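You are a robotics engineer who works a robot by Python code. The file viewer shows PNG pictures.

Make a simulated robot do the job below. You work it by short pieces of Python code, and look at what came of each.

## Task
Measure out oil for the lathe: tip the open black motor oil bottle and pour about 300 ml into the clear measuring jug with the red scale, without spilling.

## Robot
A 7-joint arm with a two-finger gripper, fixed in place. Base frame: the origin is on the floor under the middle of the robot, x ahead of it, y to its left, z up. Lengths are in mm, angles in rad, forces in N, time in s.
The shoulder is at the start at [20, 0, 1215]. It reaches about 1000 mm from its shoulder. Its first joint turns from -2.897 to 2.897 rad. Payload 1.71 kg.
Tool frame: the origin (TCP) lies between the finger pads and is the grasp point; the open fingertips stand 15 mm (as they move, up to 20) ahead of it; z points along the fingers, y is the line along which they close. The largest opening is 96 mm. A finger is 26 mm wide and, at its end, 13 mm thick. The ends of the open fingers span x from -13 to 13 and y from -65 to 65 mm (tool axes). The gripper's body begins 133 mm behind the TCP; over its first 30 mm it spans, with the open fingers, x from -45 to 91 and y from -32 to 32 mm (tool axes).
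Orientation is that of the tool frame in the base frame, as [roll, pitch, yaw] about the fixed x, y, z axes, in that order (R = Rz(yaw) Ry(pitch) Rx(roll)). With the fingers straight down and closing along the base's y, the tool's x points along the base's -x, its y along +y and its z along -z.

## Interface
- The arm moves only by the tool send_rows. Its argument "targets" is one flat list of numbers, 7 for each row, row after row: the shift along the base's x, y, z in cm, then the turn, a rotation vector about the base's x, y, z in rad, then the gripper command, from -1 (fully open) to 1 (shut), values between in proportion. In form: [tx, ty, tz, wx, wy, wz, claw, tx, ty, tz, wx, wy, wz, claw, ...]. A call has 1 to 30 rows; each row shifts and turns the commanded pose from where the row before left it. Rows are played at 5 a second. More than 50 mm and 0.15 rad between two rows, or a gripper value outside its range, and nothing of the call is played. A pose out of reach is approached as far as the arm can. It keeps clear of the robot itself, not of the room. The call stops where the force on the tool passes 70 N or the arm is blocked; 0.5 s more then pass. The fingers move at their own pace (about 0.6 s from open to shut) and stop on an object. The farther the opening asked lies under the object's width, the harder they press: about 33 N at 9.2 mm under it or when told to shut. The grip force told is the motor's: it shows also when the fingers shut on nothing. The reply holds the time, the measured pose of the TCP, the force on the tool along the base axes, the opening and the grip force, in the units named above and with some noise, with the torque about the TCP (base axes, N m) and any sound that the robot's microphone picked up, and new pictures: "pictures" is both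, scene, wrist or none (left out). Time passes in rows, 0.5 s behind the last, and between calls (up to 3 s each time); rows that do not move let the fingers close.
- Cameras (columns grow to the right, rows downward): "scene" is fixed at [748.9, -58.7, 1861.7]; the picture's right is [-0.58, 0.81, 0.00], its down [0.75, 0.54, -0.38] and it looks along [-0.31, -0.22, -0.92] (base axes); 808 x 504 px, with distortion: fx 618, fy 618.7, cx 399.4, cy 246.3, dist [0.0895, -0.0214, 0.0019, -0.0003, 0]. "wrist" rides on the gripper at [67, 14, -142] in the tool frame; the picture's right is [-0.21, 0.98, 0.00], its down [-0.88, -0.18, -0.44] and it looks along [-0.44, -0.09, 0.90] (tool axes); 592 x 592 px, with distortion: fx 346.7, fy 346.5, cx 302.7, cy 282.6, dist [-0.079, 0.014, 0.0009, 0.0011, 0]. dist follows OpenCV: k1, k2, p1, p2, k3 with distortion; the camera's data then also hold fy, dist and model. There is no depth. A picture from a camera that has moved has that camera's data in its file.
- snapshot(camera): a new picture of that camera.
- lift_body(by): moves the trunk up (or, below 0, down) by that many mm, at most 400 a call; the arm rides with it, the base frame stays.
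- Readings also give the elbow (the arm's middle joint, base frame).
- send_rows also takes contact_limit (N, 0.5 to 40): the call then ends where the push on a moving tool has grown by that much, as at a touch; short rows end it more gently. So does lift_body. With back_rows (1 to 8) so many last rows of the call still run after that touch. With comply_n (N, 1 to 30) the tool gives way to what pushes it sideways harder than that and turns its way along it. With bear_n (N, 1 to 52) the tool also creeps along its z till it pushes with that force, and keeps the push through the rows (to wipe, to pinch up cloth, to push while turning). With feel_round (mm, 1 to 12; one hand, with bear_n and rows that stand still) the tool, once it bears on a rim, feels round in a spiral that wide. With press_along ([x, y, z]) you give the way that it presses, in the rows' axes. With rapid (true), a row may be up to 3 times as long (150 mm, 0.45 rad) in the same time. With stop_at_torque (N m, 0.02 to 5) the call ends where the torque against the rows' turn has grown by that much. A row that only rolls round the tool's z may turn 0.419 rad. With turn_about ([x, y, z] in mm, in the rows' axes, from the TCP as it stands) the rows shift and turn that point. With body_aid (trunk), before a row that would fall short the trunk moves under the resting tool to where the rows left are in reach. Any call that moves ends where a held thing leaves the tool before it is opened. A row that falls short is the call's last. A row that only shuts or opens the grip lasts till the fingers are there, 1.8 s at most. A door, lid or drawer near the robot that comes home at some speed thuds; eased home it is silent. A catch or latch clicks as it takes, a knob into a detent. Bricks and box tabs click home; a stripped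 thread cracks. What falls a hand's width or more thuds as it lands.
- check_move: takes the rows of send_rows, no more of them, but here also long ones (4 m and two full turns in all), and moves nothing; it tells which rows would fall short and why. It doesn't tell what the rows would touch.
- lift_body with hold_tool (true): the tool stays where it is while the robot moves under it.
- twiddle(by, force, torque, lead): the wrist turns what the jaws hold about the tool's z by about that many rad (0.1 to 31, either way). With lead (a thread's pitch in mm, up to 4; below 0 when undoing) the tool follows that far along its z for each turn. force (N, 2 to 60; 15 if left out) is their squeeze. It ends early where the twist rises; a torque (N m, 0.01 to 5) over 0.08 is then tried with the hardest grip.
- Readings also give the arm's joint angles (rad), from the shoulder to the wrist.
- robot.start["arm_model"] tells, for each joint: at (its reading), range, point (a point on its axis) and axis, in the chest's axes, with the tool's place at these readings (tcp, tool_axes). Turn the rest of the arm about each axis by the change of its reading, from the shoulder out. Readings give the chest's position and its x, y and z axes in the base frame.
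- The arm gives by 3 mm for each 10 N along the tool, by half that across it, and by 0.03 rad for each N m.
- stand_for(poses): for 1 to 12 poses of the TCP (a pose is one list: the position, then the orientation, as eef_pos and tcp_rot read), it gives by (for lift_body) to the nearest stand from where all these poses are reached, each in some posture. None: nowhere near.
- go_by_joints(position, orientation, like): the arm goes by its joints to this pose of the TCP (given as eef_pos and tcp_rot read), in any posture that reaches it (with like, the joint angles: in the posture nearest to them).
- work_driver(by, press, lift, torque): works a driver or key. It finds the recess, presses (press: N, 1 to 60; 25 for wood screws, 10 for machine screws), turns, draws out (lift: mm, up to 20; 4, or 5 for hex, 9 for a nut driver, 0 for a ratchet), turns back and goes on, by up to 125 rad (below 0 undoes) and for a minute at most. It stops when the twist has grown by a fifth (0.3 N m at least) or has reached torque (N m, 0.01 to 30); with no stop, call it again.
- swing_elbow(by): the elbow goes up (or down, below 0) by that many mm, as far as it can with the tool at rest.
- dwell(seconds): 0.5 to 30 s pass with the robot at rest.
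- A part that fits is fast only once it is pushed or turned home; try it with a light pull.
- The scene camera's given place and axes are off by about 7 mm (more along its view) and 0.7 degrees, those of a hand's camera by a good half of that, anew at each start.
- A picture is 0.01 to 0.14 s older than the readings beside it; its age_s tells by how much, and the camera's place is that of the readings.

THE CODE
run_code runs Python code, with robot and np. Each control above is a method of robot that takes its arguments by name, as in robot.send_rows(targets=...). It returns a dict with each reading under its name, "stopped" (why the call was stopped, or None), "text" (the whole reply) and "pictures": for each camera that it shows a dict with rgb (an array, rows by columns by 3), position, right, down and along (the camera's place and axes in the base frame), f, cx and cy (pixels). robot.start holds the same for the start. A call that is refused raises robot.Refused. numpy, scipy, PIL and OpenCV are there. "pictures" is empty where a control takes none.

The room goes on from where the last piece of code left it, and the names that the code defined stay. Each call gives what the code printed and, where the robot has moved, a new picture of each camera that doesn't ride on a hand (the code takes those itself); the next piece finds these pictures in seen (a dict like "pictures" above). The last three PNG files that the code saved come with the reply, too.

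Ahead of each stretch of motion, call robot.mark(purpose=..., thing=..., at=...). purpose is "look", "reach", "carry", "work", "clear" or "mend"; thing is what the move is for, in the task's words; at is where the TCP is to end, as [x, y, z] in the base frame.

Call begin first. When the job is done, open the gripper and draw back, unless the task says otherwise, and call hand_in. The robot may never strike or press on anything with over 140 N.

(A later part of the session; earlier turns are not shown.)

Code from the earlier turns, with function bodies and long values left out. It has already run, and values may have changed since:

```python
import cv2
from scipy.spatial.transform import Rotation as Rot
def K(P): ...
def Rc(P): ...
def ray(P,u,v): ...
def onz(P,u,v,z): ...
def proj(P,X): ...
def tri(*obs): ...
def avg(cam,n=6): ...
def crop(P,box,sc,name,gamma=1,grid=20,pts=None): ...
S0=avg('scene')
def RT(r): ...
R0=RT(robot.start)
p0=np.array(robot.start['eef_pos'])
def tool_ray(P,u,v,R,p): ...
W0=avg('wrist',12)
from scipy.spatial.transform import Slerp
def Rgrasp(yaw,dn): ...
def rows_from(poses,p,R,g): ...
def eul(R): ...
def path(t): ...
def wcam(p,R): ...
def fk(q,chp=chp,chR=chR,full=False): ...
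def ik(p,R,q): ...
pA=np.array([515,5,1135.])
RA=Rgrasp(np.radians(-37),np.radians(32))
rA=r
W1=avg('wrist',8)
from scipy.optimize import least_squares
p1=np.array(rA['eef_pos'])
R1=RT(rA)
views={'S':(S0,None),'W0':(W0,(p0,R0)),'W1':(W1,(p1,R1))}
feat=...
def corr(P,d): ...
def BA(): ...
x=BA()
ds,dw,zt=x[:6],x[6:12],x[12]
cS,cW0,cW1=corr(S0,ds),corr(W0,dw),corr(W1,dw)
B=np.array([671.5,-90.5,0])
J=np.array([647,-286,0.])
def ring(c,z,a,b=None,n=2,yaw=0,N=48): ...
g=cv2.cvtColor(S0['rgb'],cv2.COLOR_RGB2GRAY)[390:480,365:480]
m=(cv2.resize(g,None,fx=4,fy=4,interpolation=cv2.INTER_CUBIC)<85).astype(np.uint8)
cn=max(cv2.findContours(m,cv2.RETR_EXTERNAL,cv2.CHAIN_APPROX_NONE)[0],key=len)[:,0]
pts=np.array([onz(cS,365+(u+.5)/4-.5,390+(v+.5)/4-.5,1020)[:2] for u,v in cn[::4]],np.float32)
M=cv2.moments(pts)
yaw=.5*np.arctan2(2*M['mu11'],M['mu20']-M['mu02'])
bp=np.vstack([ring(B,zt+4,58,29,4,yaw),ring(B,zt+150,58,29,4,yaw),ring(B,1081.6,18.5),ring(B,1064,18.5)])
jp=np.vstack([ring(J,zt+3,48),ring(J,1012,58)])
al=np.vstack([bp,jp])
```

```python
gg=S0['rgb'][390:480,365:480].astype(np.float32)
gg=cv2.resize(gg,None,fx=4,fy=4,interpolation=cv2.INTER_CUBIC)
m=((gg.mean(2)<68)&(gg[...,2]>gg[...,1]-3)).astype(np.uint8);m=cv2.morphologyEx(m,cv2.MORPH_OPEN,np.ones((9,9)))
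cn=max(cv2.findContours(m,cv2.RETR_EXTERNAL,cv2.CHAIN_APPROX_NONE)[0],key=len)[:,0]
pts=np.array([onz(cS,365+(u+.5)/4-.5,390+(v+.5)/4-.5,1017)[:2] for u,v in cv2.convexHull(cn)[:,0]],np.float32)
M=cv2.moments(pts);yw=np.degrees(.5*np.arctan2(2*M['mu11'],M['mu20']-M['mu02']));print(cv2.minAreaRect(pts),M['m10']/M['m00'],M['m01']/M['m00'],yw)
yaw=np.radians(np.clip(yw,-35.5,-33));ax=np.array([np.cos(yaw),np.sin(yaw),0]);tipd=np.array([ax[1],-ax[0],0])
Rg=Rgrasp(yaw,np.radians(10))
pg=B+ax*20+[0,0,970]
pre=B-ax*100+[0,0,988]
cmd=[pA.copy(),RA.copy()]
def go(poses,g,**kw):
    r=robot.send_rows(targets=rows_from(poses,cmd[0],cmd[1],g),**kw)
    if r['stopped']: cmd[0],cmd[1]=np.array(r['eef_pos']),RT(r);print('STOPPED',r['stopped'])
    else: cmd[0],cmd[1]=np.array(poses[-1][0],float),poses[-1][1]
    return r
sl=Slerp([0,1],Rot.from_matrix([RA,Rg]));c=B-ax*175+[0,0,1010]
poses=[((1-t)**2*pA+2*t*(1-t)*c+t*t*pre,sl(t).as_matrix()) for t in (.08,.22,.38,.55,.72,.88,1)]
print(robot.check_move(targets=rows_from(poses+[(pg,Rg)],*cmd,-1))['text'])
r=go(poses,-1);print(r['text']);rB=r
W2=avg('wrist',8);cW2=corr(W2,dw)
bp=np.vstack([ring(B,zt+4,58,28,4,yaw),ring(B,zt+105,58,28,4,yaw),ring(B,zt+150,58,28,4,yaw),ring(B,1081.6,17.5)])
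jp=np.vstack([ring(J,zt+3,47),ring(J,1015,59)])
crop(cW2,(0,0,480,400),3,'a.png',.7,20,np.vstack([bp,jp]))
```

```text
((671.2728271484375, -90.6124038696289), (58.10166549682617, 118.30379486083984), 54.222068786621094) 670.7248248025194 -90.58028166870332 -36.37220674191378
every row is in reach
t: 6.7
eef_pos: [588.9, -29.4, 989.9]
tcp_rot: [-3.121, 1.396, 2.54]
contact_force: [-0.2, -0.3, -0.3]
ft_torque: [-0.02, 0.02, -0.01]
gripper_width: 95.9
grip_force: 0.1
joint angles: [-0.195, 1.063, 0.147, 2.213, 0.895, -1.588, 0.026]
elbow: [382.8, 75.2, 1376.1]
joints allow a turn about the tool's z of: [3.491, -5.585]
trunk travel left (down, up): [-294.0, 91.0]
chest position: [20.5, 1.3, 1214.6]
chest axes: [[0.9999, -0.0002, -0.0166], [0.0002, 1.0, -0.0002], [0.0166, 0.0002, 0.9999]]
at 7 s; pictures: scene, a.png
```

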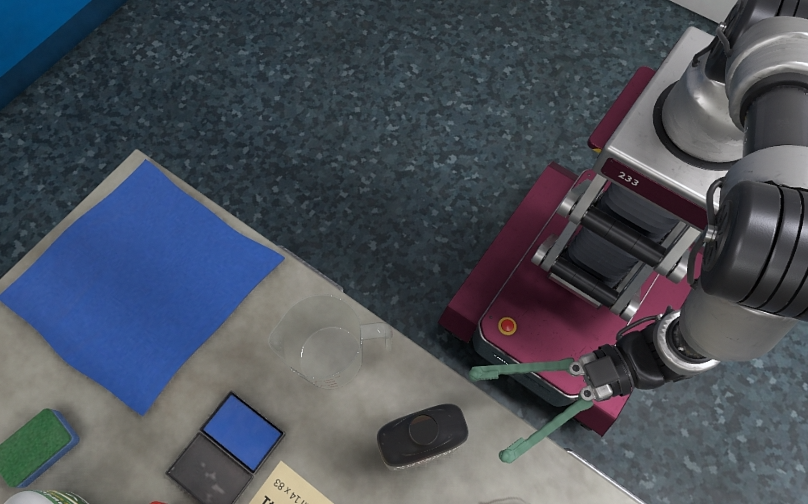

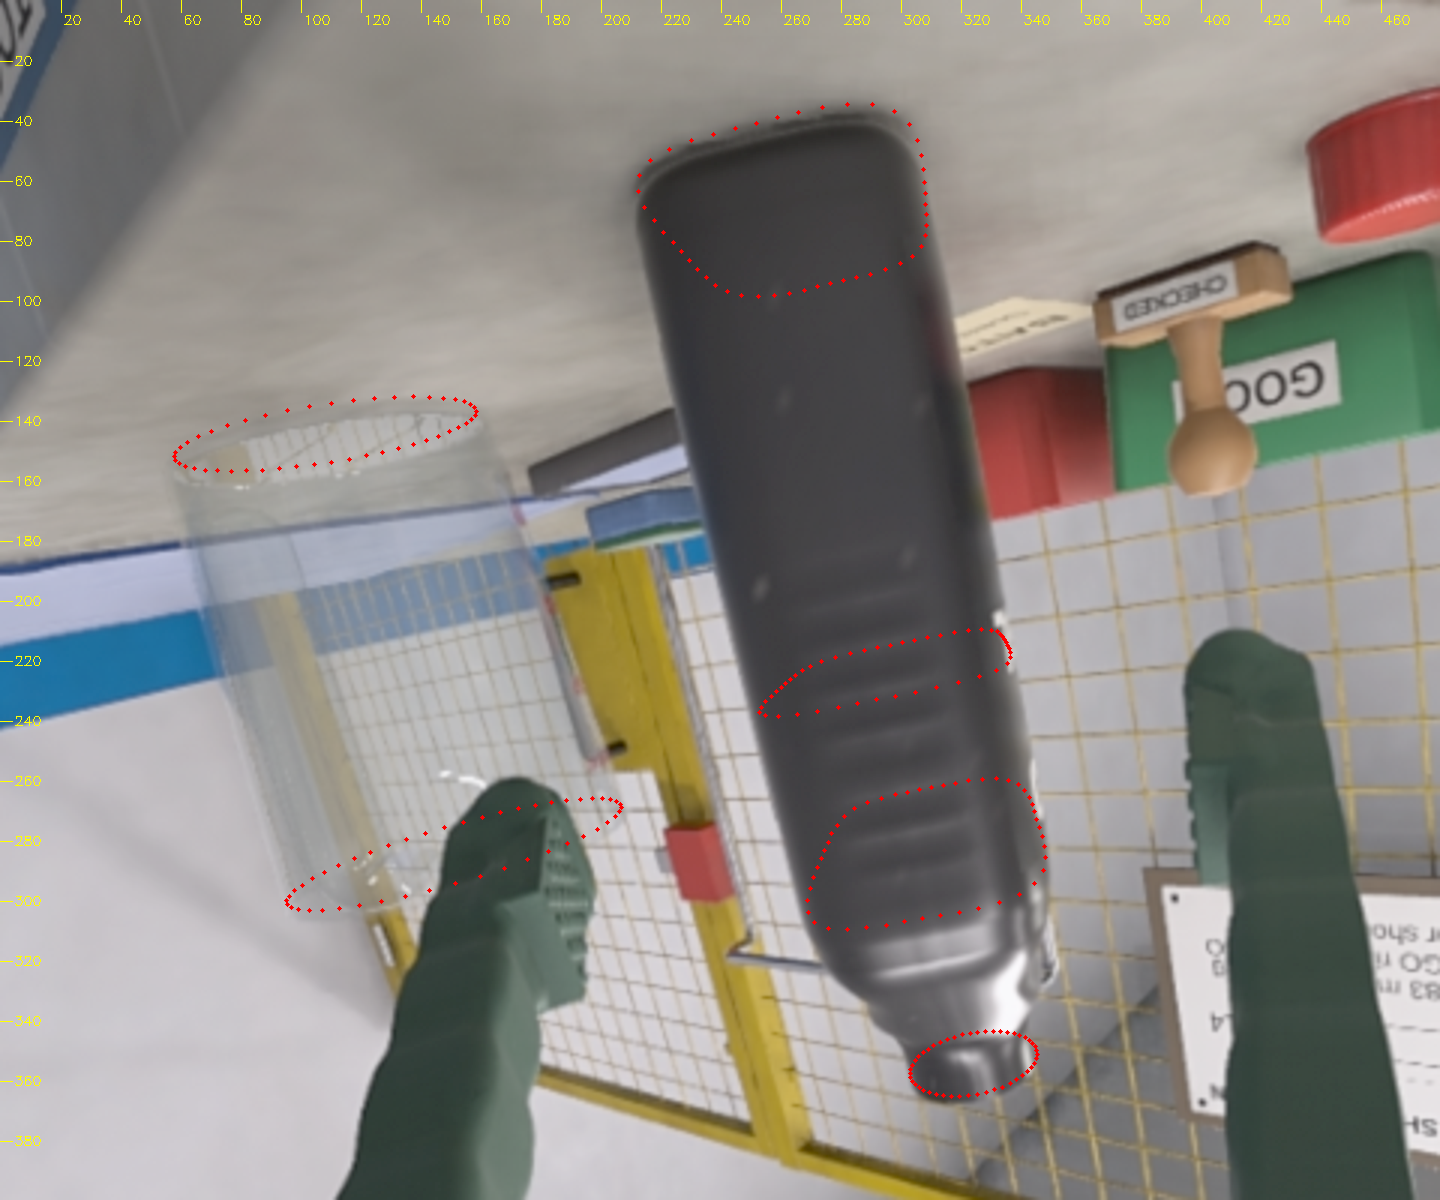

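```python
views['W2']=(W2,(np.array(rB['eef_pos']),RT(rB)))
feat['n2']['W2']=(338.3,98.7);feat['mouth']['W2']=(323.5,356);feat['c3']['W2']=(199,163.5)
x=BA();ds,dw,zt=x[:6],x[6:12],x[12]
cS,cW0,cW1,cW2=corr(S0,ds),corr(W0,dw),corr(W1,dw),corr(W2,dw)
mouth=x[18:].reshape(-1,3)[list(feat).index('mouth')]
print('jug bottom',tri((cS,330.5,357.5),(cW0,297.5,309),(cW1,181.5,136),(cW2,108.5,149)))
B=np.array([mouth[0],mouth[1],0]);assert np.linalg.norm(B-[671.5,-90.5,0])<5
pg=B+ax*20+[0,0,zt+104]
poses=[(pre+(pg-pre)*t,Rg) for t in (.15,.4,.65,.85,.96,1,1,1,1)]
r=go(poses,[-1]*4+[-.9,-.75,-.6,-.6,-.6]);print(r['text'])
W3=avg('wrist',4);crop(W3,(0,0,592,592),2,'a.png',.7,50)
S3=avg('scene',4);crop(S3,(360,370,560,500),6,'b.png',.7,20)
```

```text
cost 19.0577503101179 106 ds [ 9.3400e-02 -1.2281e+00 -5.0261e+00 -3.4000e-03 -1.1800e-02 -1.9000e-03] dw [ 1.4491e+00 -1.6899e+00  1.6932e+00 -1.1000e-03  6.8000e-03 -5.2000e-03] zt 873.5 [ 56.2   4.   -0.7  41.3 -26.1]
tc [ 550.8 -812.5  873.7]
c1 [ 557.5 -781.5  877. ]
c2 [ 558.5 -453.9  876.4]
c3 [ 883.8 -461.4  877.3]
iA [ 782.6 -370.   883.8]
iB [ 783.3 -270.3  882.8]
iC [ 845.4 -269.5  883.6]
iD [ 845.  -369.9  884.4]
n1 [ 810.9 -247.3  873.1]
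n2 [ 808.6 -119.1  873.1]
mouth [ 670.2  -89.6 1083.4]
lid [ 921.8 -374.   877.8]
es [238.8 -93.2 251.4]
jug bottom (array([ 645.4, -283.1,  874.6]), [2.2, 1.4, 2.1, 2.9])
t: 9.2
eef_pos: [687.3, -101.4, 977.8]
tcp_rot: [3.116, 1.392, 2.495]
contact_force: [-1.3, -0.2, -0.6]
mean force: [-0.04, 0.27, -0.07]
ft_torque: [0.01, 0.01, -0.03]
gripper_width: 76.9
grip_force: 0.0
joint angles: [-0.056, 1.1, 0.061, 1.946, 0.719, -1.368, -0.091]
elbow: [395.2, 20.6, 1362.3]
joints allow a turn about the tool's z of: [4.538, -5.061]
trunk travel left (down, up): [-294.0, 91.0]
chest position: [20.6, 1.2, 1214.3]
chest axes: [[0.9999, -0.0001, -0.0167], [0.0001, 1.0, -0.0001], [0.0167, 0.0001, 0.9999]]
at 9 s; pictures: scene, a.png, b.png
```

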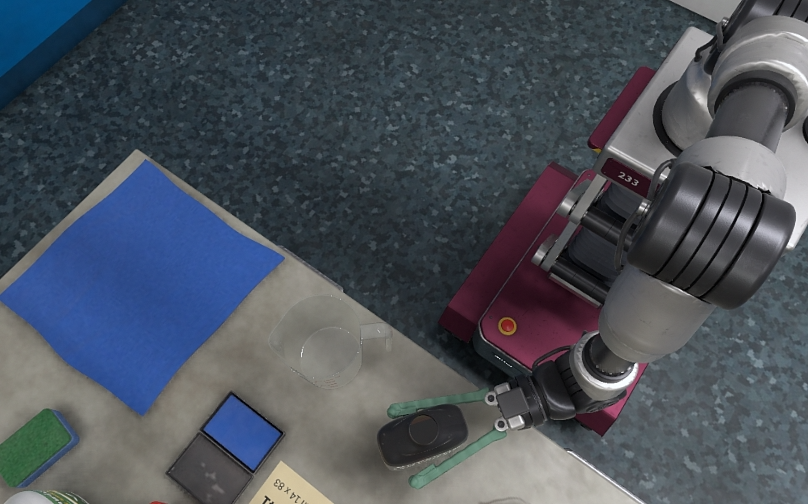

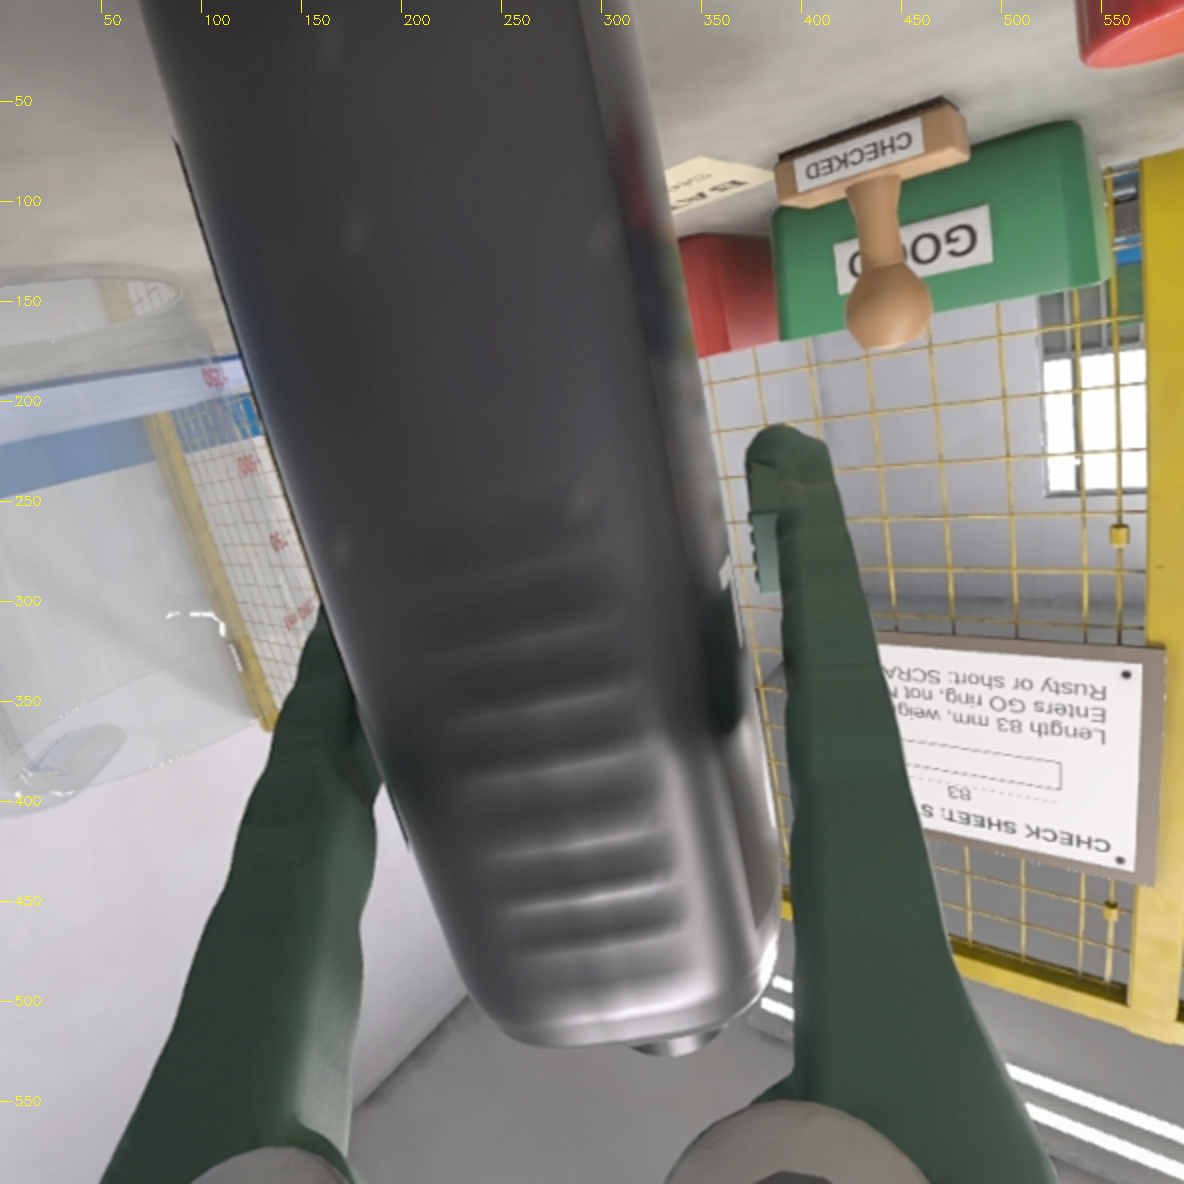

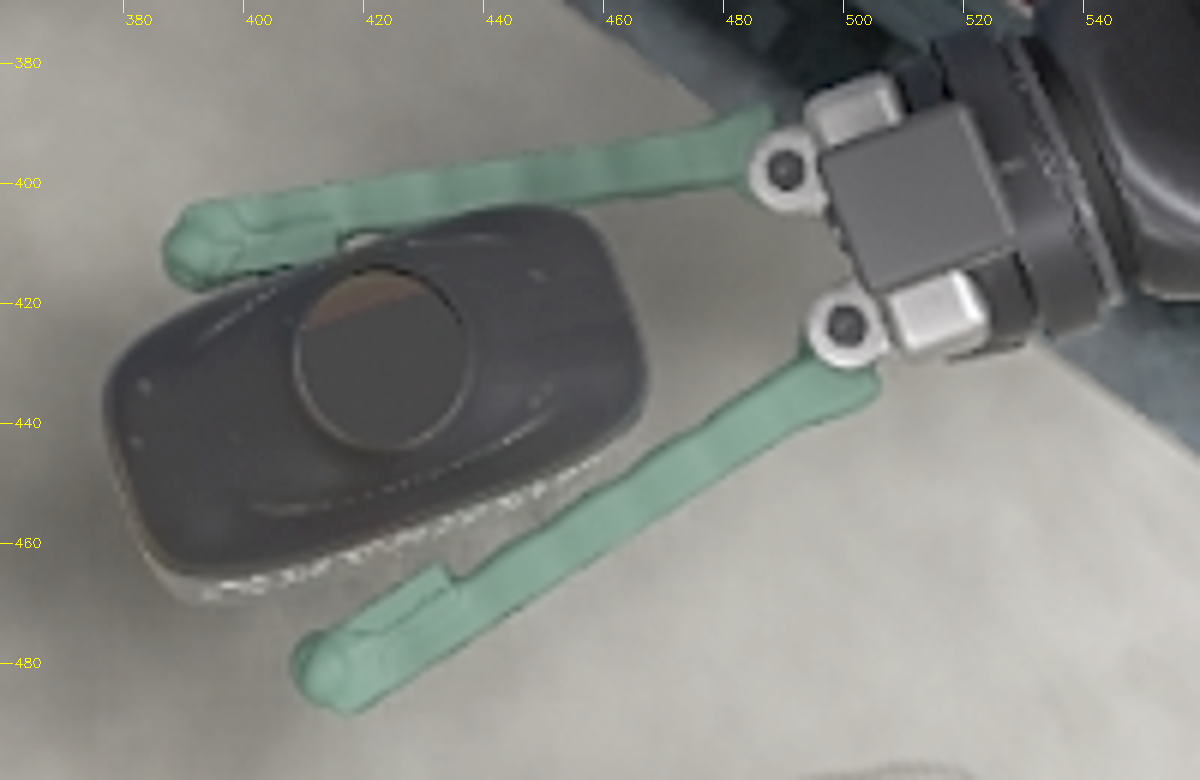

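```python
W3=avg('wrist',12);rC=r
crop(W3,(60,120,180,380),6,'a.png',1.6,10)
r=go([(pg,Rg)]*5,[-.35,-.1,1,1,1]);print(r['text']);rG=r
W4=avg('wrist',4);crop(W4,(0,0,592,592),2,'b.png',.7,50)
S4=avg('scene',4);crop(S4,(360,370,560,500),6,'c.png',.7,20)
```

```text
t: 10.8
eef_pos: [685.8, -101.1, 978.8]
tcp_rot: [3.132, 1.401, 2.512]
contact_force: [-1.3, -1.2, 1.8]
mean force: [-1.03, -0.93, 1.82]
ft_torque: [0.03, 0.03, 0.05]
gripper_width: 64.3
grip_force: 33.3
joint angles: [-0.058, 1.103, 0.058, 1.948, 0.717, -1.377, -0.089]
elbow: [396.3, 24.6, 1361.3]
joints allow a turn about the tool's z of: [4.538, -5.061]
trunk travel left (down, up): [-294.0, 91.0]
chest position: [20.3, 1.1, 1214.4]
chest axes: [[0.9999, -0.0001, -0.0164], [0.0001, 1.0, 0.0001], [0.0164, -0.0001, 0.9999]]
at 11 s; pictures: scene, a.png, b.png, c.png
```

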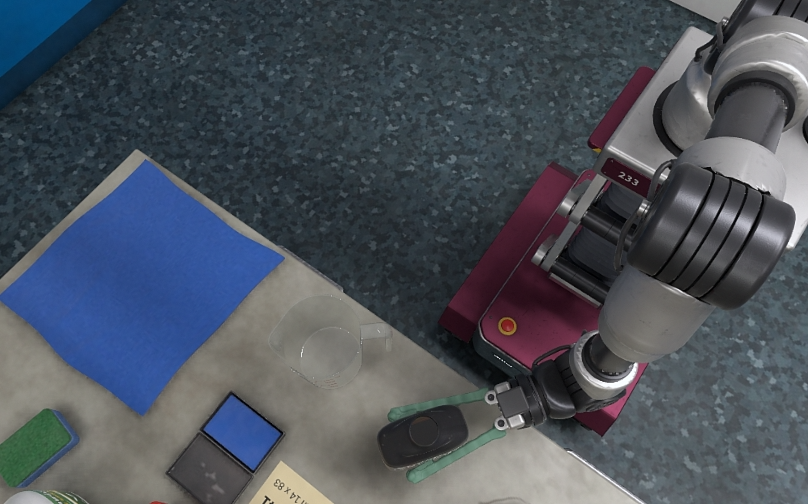

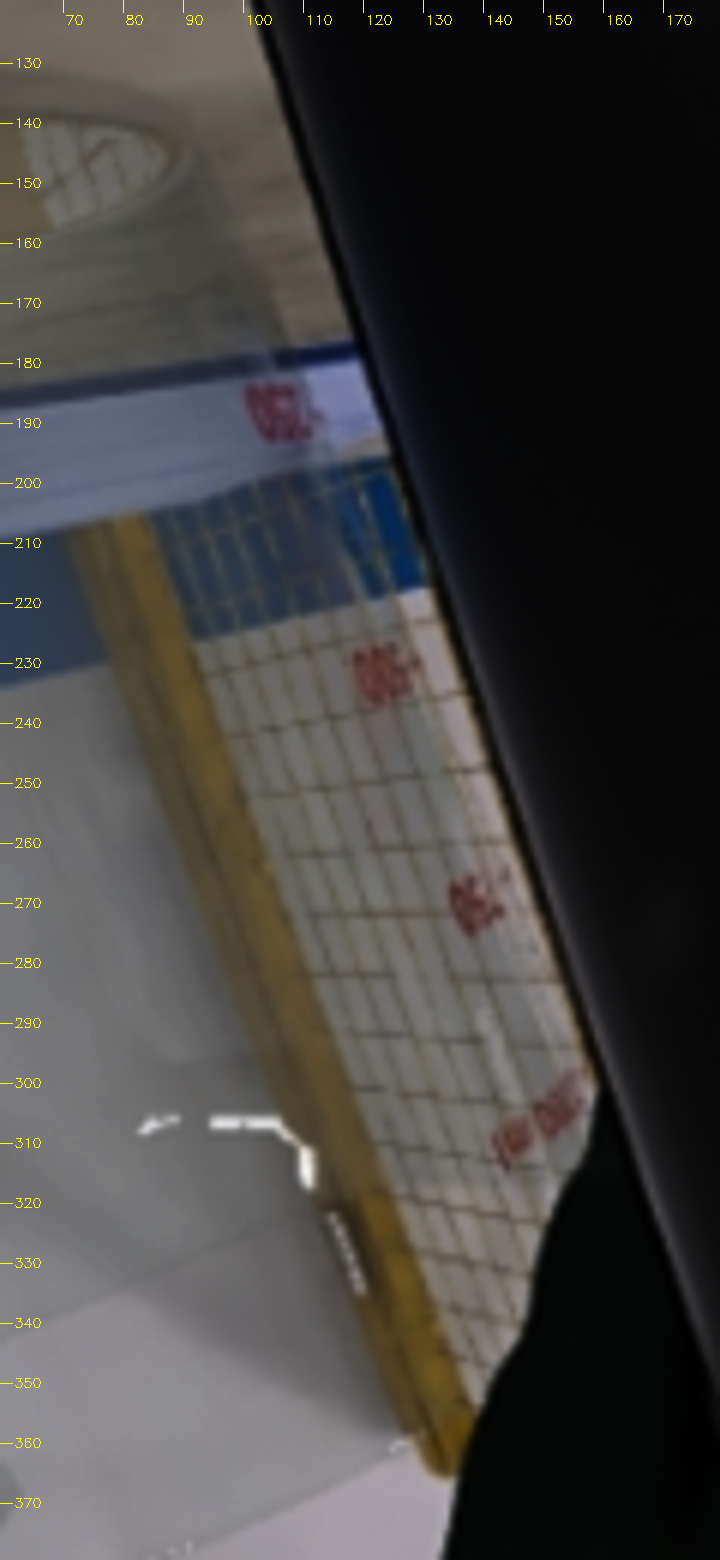

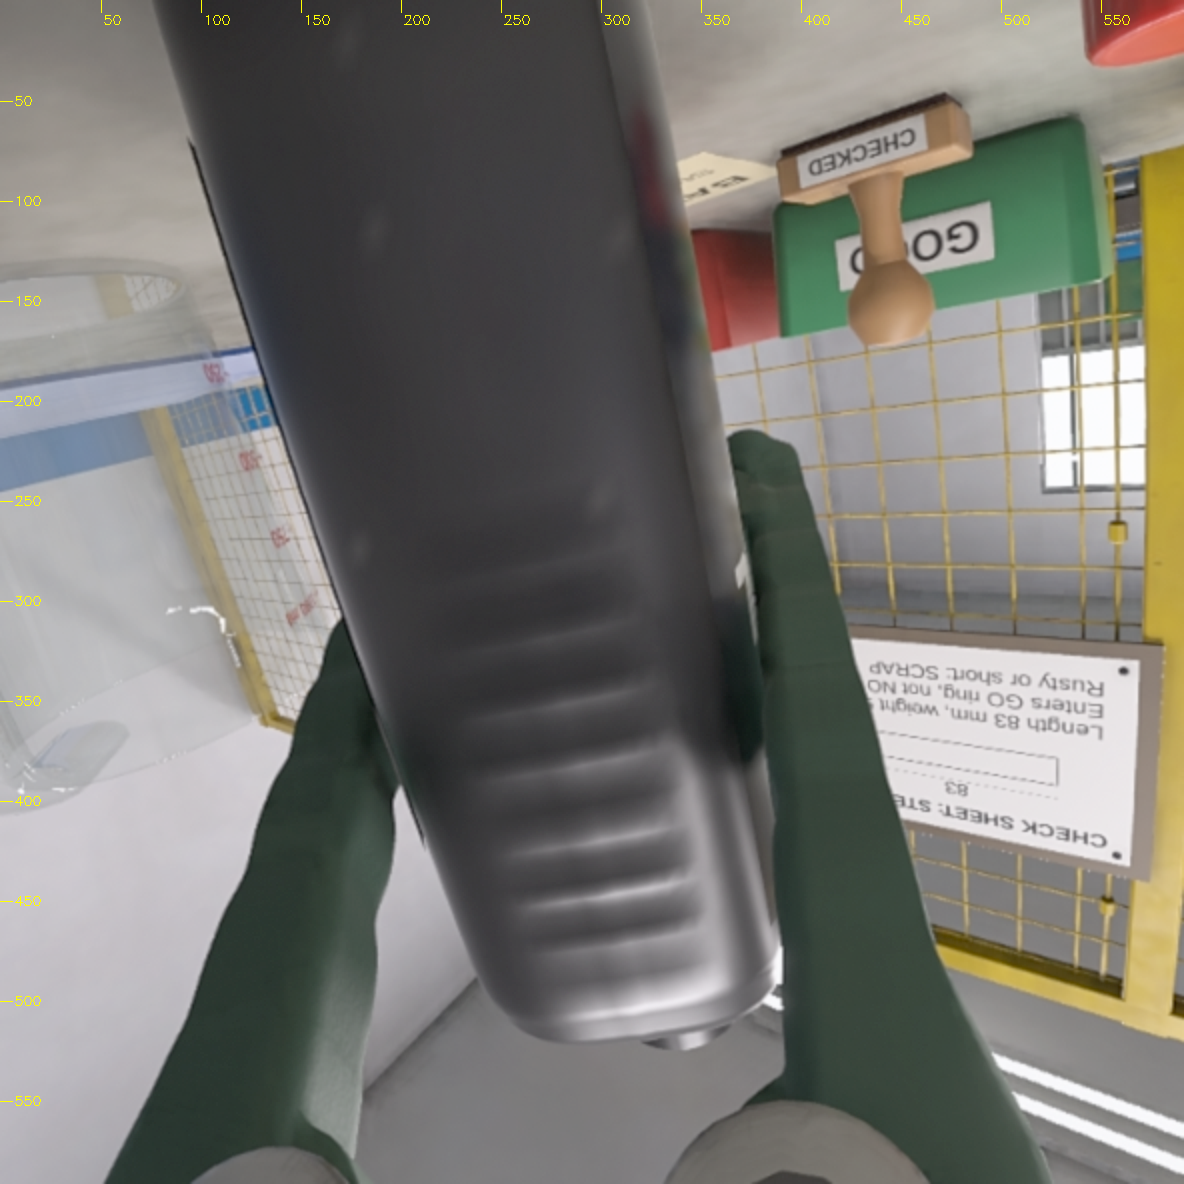

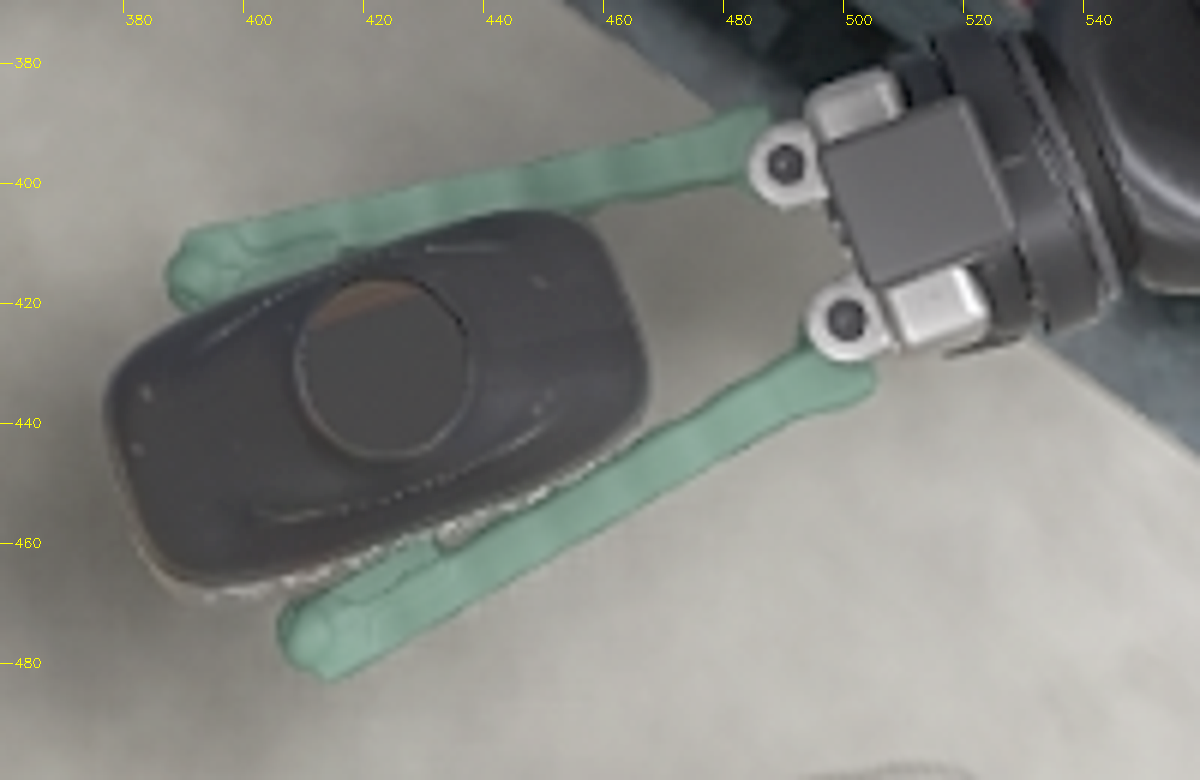

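```python
J=np.array([645.5,-284,0.])
robot.mark(purpose='carry',thing='black motor oil bottle',at=[730.,-200.,1060.])
r=go([(pg+[0,0,h],Rg) for h in (4,12,26,42,55,60)],1);print(r['text'])
d0=robot.dwell(seconds=3);print(d0['text'])
W5=avg('wrist',4);crop(W5,(0,0,592,592),2,'b.png',.7,50)
S5=avg('scene',4);crop(S5,(360,370,560,500),6,'c.png',.7,20)
```

```text
t: 12.5
eef_pos: [688.7, -100.0, 1037.7]
tcp_rot: [-3.131, 1.4, 2.53]
contact_force: [1.6, -0.2, -5.7]
ft_torque: [-0.08, -0.05, -0.01]
gripper_width: 64.3
grip_force: 32.5
joint angles: [-0.061, 0.955, 0.056, 2.019, 0.738, -1.316, -0.14]
elbow: [373.3, 22.6, 1414.5]
joints allow a turn about the tool's z of: [4.712, -5.411]
trunk travel left (down, up): [-294.0, 91.0]
chest position: [21.7, -0.0, 1214.4]
chest axes: [[0.9999, -0.0001, -0.0172], [0.0001, 1.0, 0.0001], [0.0172, -0.0001, 0.9999]]
t: 15.5
eef_pos: [686.7, -100.4, 1037.7]
tcp_rot: [-3.135, 1.399, 2.528]
contact_force: [-0.2, -0.4, -6.4]
mean force: [-0.01, -0.07, -6.31]
ft_torque: [-0.04, -0.09, -0.02]
gripper_width: 64.3
grip_force: 32.4
joint angles: [-0.061, 0.955, 0.056, 2.021, 0.738, -1.319, -0.138]
elbow: [372.8, 25.6, 1413.5]
trunk travel left (down, up): [-294.0, 91.0]
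chest position: [21.6, -0.0, 1214.4]
chest axes: [[0.9999, -0.0001, -0.0172], [0.0001, 1.0, 0.0], [0.0172, 0.0, 0.9999]]
at 15 s; pictures: scene, b.png, c.png
```

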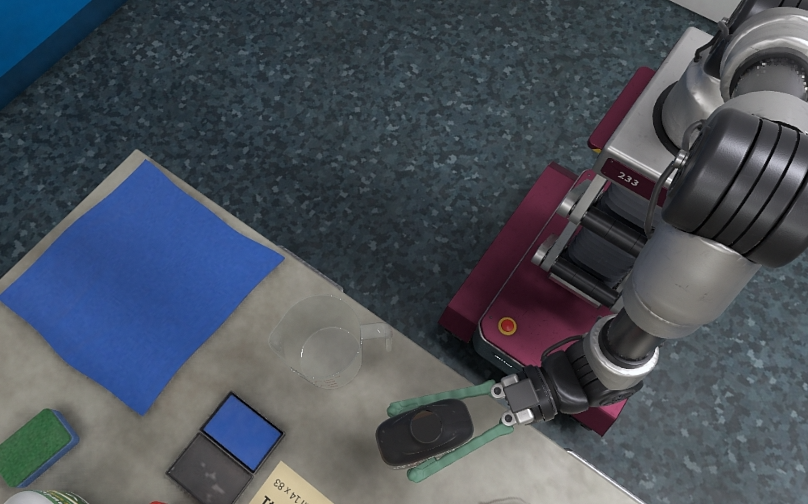

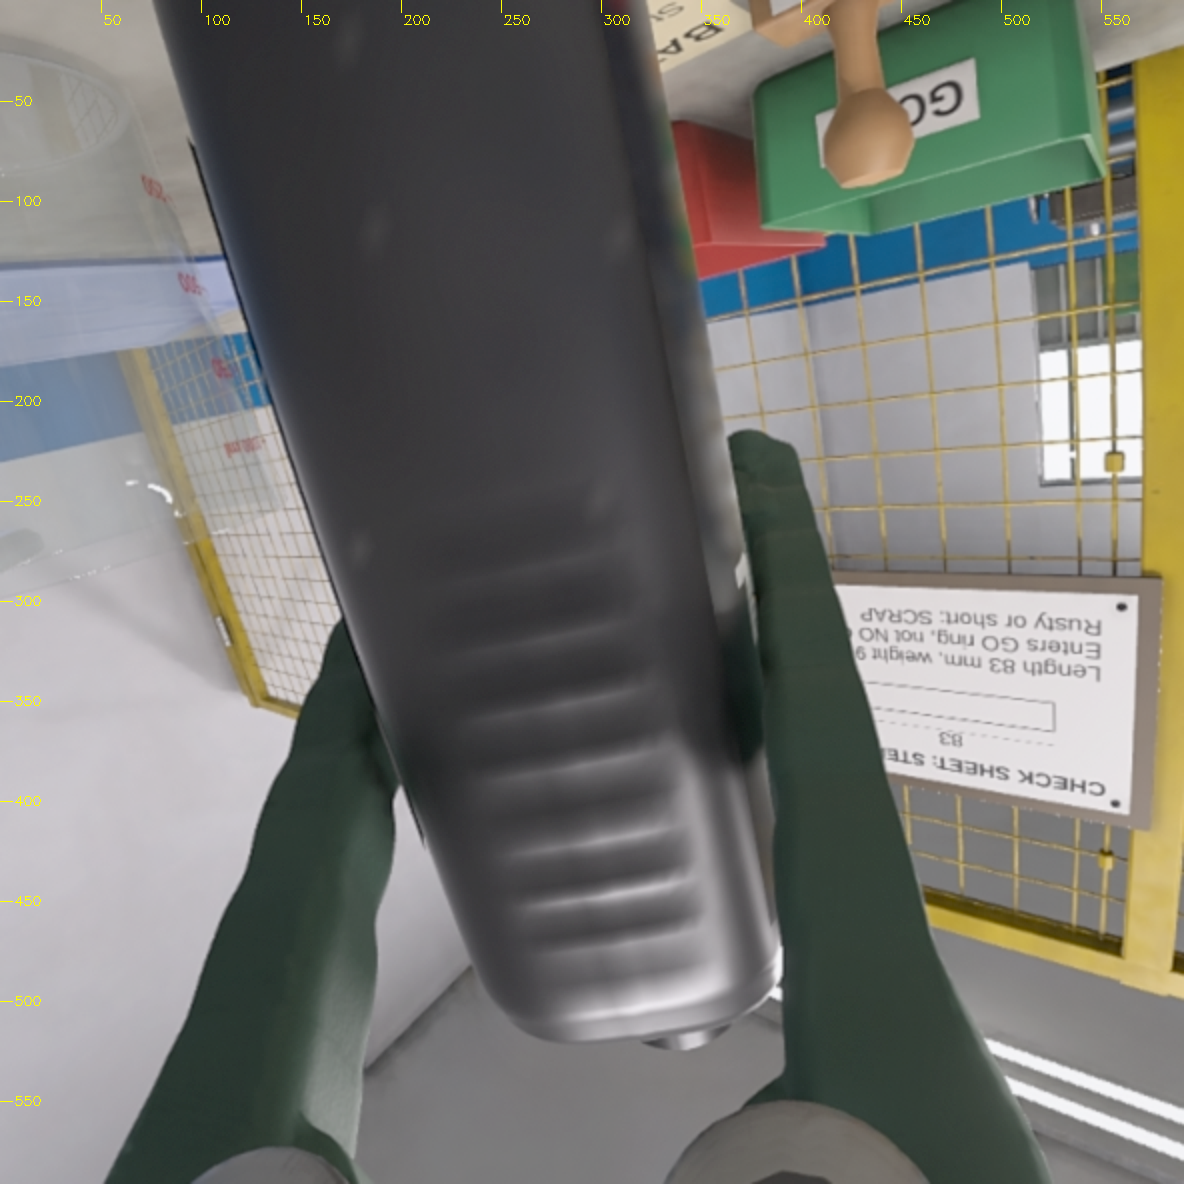

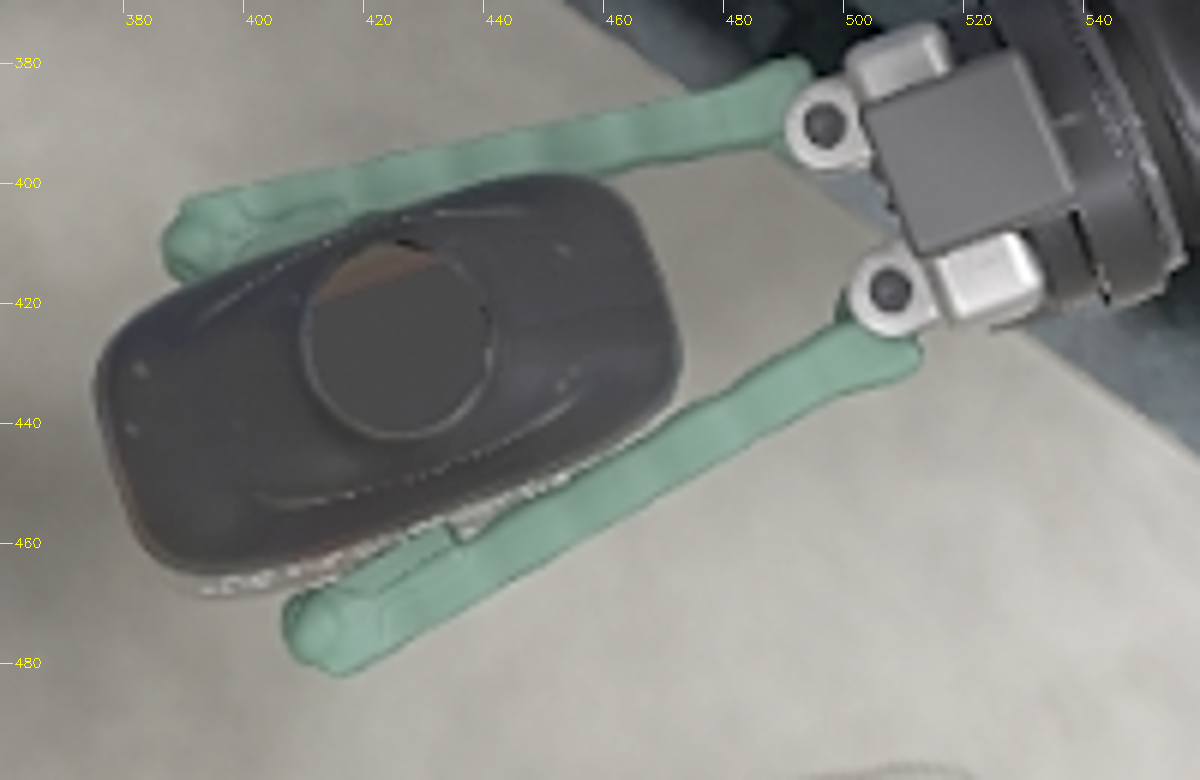

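```python
# bottle frame: u=ax, v=tipd, w=up ; origin base centre
H=210.
hs=np.array([0,150,160,172,184,192,196,H]);aa=np.array([58,58,54,42,29,21,17.5,17.5]);bb=np.array([28.5,28.5,27,24.5,23,20,17.5,17.5]);nn=np.array([4,4,3.6,3,2.4,2.1,2,2])
U,V,Wz=np.meshgrid(np.arange(-58,58,1.5),np.arange(-29.5,30,1.),np.arange(2.5,H,1.5),indexing='ij')
ins=(np.abs(U/(np.interp(Wz,hs,aa)-1.2))**np.interp(Wz,hs,nn)+np.abs(V/(np.interp(Wz,hs,bb)-1.2))**np.interp(Wz,hs,nn))<1
Vi,Wi=V[ins],Wz[ins];dv=2.25e-3;print('capacity',ins.sum()*dv)
def keep(th,head=0):
    t=np.radians(th);return ((Wi*np.cos(t)-Vi*np.sin(t))<H*np.cos(t)-16.3*np.sin(t)+head).sum()*dv
for th in (50,55,60,65,70,72,74,76,78,80,82,84,86,88,90):print(th,round(keep(th)),round(keep(th,3)),round(keep(th,6)))
# scale heights
cW3=corr(W3,dw)
def oncone(P,u,v,near=True,r0=48.5,r1=59):
    o,d=ray(P,u,v);t=np.arange(50,1200,.25);X=o+t[:,None]*d
    e=np.linalg.norm(X[:,:2]-J[:2],axis=1)-(r0+(r1-r0)*(X[:,2]-zt)/144)
    i=np.where(e<0)[0];return X[(i[0] if near else i[-1]) if len(i) else e.argmin()].round(1)
for uv in((91,143),(105.5,188.3),(123,232),(138,270.3),(152,304)):print(oncone(cW3,*uv))
cW5=corr(W5,dw)
for a,b in(((105.5,188.3),(76,93)),((123,232),(94,141)),((138,270.3),(110.5,184))):print(tri((cW3,*a),(cW5,*b)))
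# bottle in tool frame
pG,RG=np.array(rG['eef_pos']),RT(rG)
m5=onz(corr(S5,ds),425.7,426,mouth[2]+59);print('mouth now',m5.round(1),'tool',(RT(d0).T@(m5-d0['eef_pos'])).round(1),'nominal',(Rg.T@(mouth-pg)).round(1))
```

```text
capacity 1014.3899999999999
50 986 995 1002
55 972 984 994
60 949 966 980
65 914 937 957
70 861 891 918
72 830 865 896
74 792 832 868
76 743 789 832
78 677 732 784
80 593 655 716
82 508 570 632
84 423 484 547
86 338 399 461
88 254 315 377
90 178 237 299
[ 685.4 -255.9  878.1]
[ 682.5 -248.7  910. ]
[ 684.1 -247.1  941.1]
[ 684.7 -244.8  969.6]
[ 685.9 -243.2  996. ]
(array([ 680.6, -244.3,  910.5]), [0.0, 0.0])
(array([ 682.3, -243. ,  941.1]), [0.0, 0.0])
(array([ 684.6, -243.9,  969.5]), [0.3, 0.3])
mouth now [ 672.3  -86.8 1142.4] tool [-99.8   2.6 -37.2] nominal [-100.8    0.   -38.1]
at 15 s; pictures: none, as the robot has not moved
```

```python
up=np.array([0,0,1.]);ZR=1018.
mT=np.array([-100.3,1.5,-37.6])   # mouth centre in tool frame
Fb=Rg.T@np.array([ax,tipd,up]).T   # bottle axes in tool frame
lipT=mT+Fb@[0,17,0]
cloud=np.vstack([ring([0,0],h,np.interp(h,hs,aa),np.interp(h,hs,bb),np.interp(h,hs,nn),0,60) for h in np.arange(0,H+1,3)])
cloudT=mT+(cloud-[0,0,H])@Fb.T
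gx,gy,gz=np.meshgrid(np.linspace(-45,91,20),np.linspace(-35,35,10),np.linspace(-260,-125,20));bodyT=np.c_[gx.ravel(),gy.ravel(),gz.ravel()]
gx,gy,gz=np.meshgrid([-13,0,13],[-50,50],np.linspace(-130,20,30));bodyT=np.vstack([bodyT,np.c_[gx.ravel(),gy.ravel(),gz.ravel()]])
hd=onz(cS,391,330,1000)-J;hd[2]=0;print('handle',hd.round());hl=np.linalg.norm(hd);hd/=hl
jug=np.vstack([ring(J,z,49+10.5*(z-zt)/144,N=90) for z in np.linspace(zt,ZR,25)]+[[J+hd*s_+np.cross(up,hd)*w_+up*1012 for s_ in np.linspace(58,hl,10) for w_ in(-11,0,11)]])
from scipy.spatial import cKDTree
jt=cKDTree(jug)
def pour_pose(th,s_=None,h=None):
    R=Rot.from_rotvec(ax*np.radians(th)).as_matrix()@Rg
    if s_ is None: s_=np.interp(th,[0,45,60,70,90],[-90,-42,-24,-17,-17])
    if h is None: h=np.interp(th,[0,45,60,70,78,90],[110,68,50,40,33,30])
    return J+tipd*s_+up*(ZR+h)-R@lipT,R
pl=cmd[0].copy();p60=pour_pose(60)[0]
def carry_pose(th):
    if th>=60:return pour_pose(th)
    t=th/60;return pl+(p60-pl)*(1.25*t-.25*t*t),pour_pose(th)[1]
for th in (0,10,20,30,40,50,60,65,70,75,78,82,86,90):
    p,R=carry_pose(th);Cb=p+cloudT@R.T;print(th,p.round(),'lip',(p+R@lipT).round(),'clear',jt.query(Cb)[0].min().round(),jt.query(p+bodyT@R.T)[0].min().round(),'low',Cb[Cb[:,2].argmin()].round(),'xmax',Cb[Cb[:,0].argmax()].round())
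print('stamp knob',tri((cW1,395.5,146),(cW2,403.5,149.5)))
print(robot.check_move(targets=rows_from([carry_pose(t) for t in range(8,105,8)],*cmd,1))['text'])
P=corr(wcam(*pour_pose(85)),dw);P['rgb']=W5['rgb']
crop(P,(0,250,400,592),3,'a.png',.7,50,np.vstack([ring(J,877,47),ring(J,917,50.5),ring(J,ZR,59)]))
```

```text
handle [-67.  76.   0.]
0 [ 687. -101. 1037.] lip [ 662. -102. 1143.] clear 97.0 75.0 low [ 719. -122.  933.] xmax [ 727. -104.  933.]
10 [ 696. -120. 1036.] lip [ 660. -136. 1137.] clear 83.0 60.0 low [ 675. -116.  928.] xmax [ 747. -109.  936.]
20 [ 705. -138. 1034.] lip [ 659. -168. 1128.] clear 69.0 45.0 low [ 695. -118.  926.] xmax [ 765. -113.  943.]
30 [ 713. -154. 1033.] lip [ 658. -197. 1116.] clear 55.0 37.0 low [ 713. -119.  928.] xmax [ 782. -117.  952.]
40 [ 720. -169. 1031.] lip [ 658. -223. 1102.] clear 41.0 31.0 low [ 731. -120.  934.] xmax [ 797. -125.  962.]
50 [ 727. -183. 1030.] lip [ 658. -245. 1086.] clear 27.0 27.0 low [ 747. -120.  942.] xmax [ 810. -130.  976.]
60 [ 733. -195. 1029.] lip [ 659. -264. 1068.] clear 15.0 24.0 low [ 762. -121.  953.] xmax [ 821. -136.  992.]
65 [ 733. -196. 1033.] lip [ 657. -267. 1063.] clear 14.0 22.0 low [ 765. -116.  964.] xmax [ 822. -134. 1004.]
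70 [ 732. -197. 1037.] lip [ 655. -270. 1058.] clear 13.0 20.0 low [ 768. -113.  975.] xmax [ 823. -135. 1014.]
75 [ 733. -195. 1041.] lip [ 655. -270. 1054.] clear 13.0 20.0 low [ 771. -107.  988.] xmax [ 824. -132. 1028.]
78 [ 733. -195. 1044.] lip [ 655. -270. 1051.] clear 14.0 21.0 low [ 773. -105.  996.] xmax [ 825. -131. 1036.]
82 [ 733. -195. 1051.] lip [ 655. -270. 1050.] clear 16.0 23.0 low [ 775. -102. 1009.] xmax [ 825. -131. 1047.]
86 [ 733. -195. 1057.] lip [ 655. -270. 1049.] clear 19.0 26.0 low [ 777. -100. 1023.] xmax [ 825. -132. 1061.]
90 [ 732. -196. 1064.] lip [ 655. -270. 1048.] clear 21.0 28.0 low [ 777.  -99. 1036.] xmax [ 825. -133. 1065.]
stamp knob (array([855.6, -76. , 934.2]), [1.3, 1.3])
every row is in reach
at 15 s; pictures: scene, a.png
```

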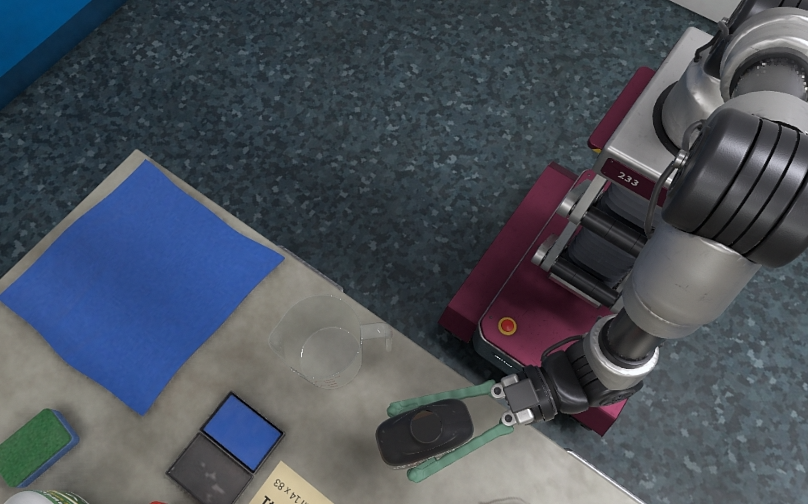

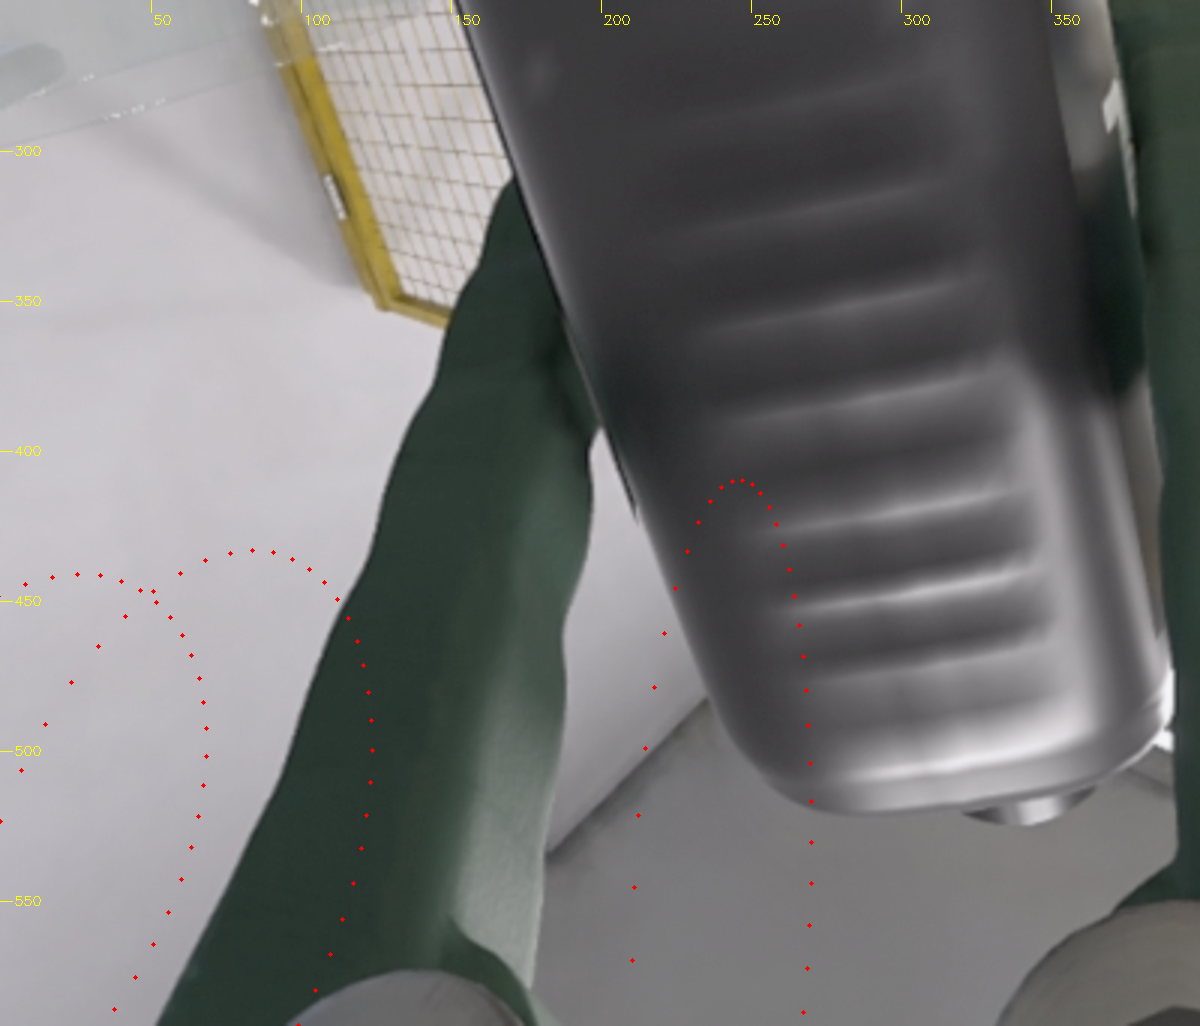

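```python
ts=np.linspace(0,1,21)[1:];ths=62*(3*ts**2-2*ts**3)
r=go([carry_pose(t) for t in ths],1);print(r['text']);th=62
d1=robot.dwell(seconds=2);print(d1['text'])
def look(levels=(877,917),n=3):
    Wp=avg('wrist',n);Sp=avg('scene',n);cw,cs=corr(Wp,dw),corr(Sp,ds)
    pts=np.vstack([ring(J,z,47+(z-877)*.075,N=36) for z in levels]+[ring(J,ZR,59,N=36)])
    crop(cw,(0,370,280,592),5,'a.png',.8,20,pts);crop(cs,(255,280,455,480),5,'b.png',.8,20,pts);return cw,cs
cW6,cS6=look()
```

```text
t: 19.8
eef_pos: [733.6, -195.3, 1028.2]
tcp_rot: [1.666, 0.483, 1.149]
contact_force: [0.2, 0.9, -5.6]
ft_torque: [-0.22, 0.04, 0.01]
gripper_width: 64.3
grip_force: 32.7
joint angles: [0.386, 1.077, 0.276, 1.89, 0.227, -1.37, 0.813]
elbow: [368.1, -130.7, 1374.9]
joints allow a turn about the tool's z of: [3.665, -5.934]
trunk travel left (down, up): [-294.0, 91.0]
chest position: [21.6, -0.3, 1215.3]
chest axes: [[0.9999, -0.0001, -0.0171], [0.0001, 1.0, 0.0001], [0.0171, -0.0001, 0.9999]]
t: 21.8
eef_pos: [733.7, -195.3, 1028.2]
tcp_rot: [1.664, 0.485, 1.149]
contact_force: [-0.5, -0.3, -6.0]
mean force: [0.1, 0.14, -6.48]
ft_torque: [-0.2, 0.01, -0.02]
gripper_width: 64.3
grip_force: 32.9
joint angles: [0.386, 1.077, 0.276, 1.89, 0.229, -1.37, 0.813]
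elbow: [368.1, -130.7, 1374.9]
trunk travel left (down, up): [-294.0, 91.0]
chest position: [21.7, -0.3, 1215.3]
chest axes: [[0.9999, 0.0, -0.0172], [0.0, 1.0, 0.0001], [0.0172, -0.0001, 0.9999]]
at 22 s; pictures: scene, a.png, b.png
```

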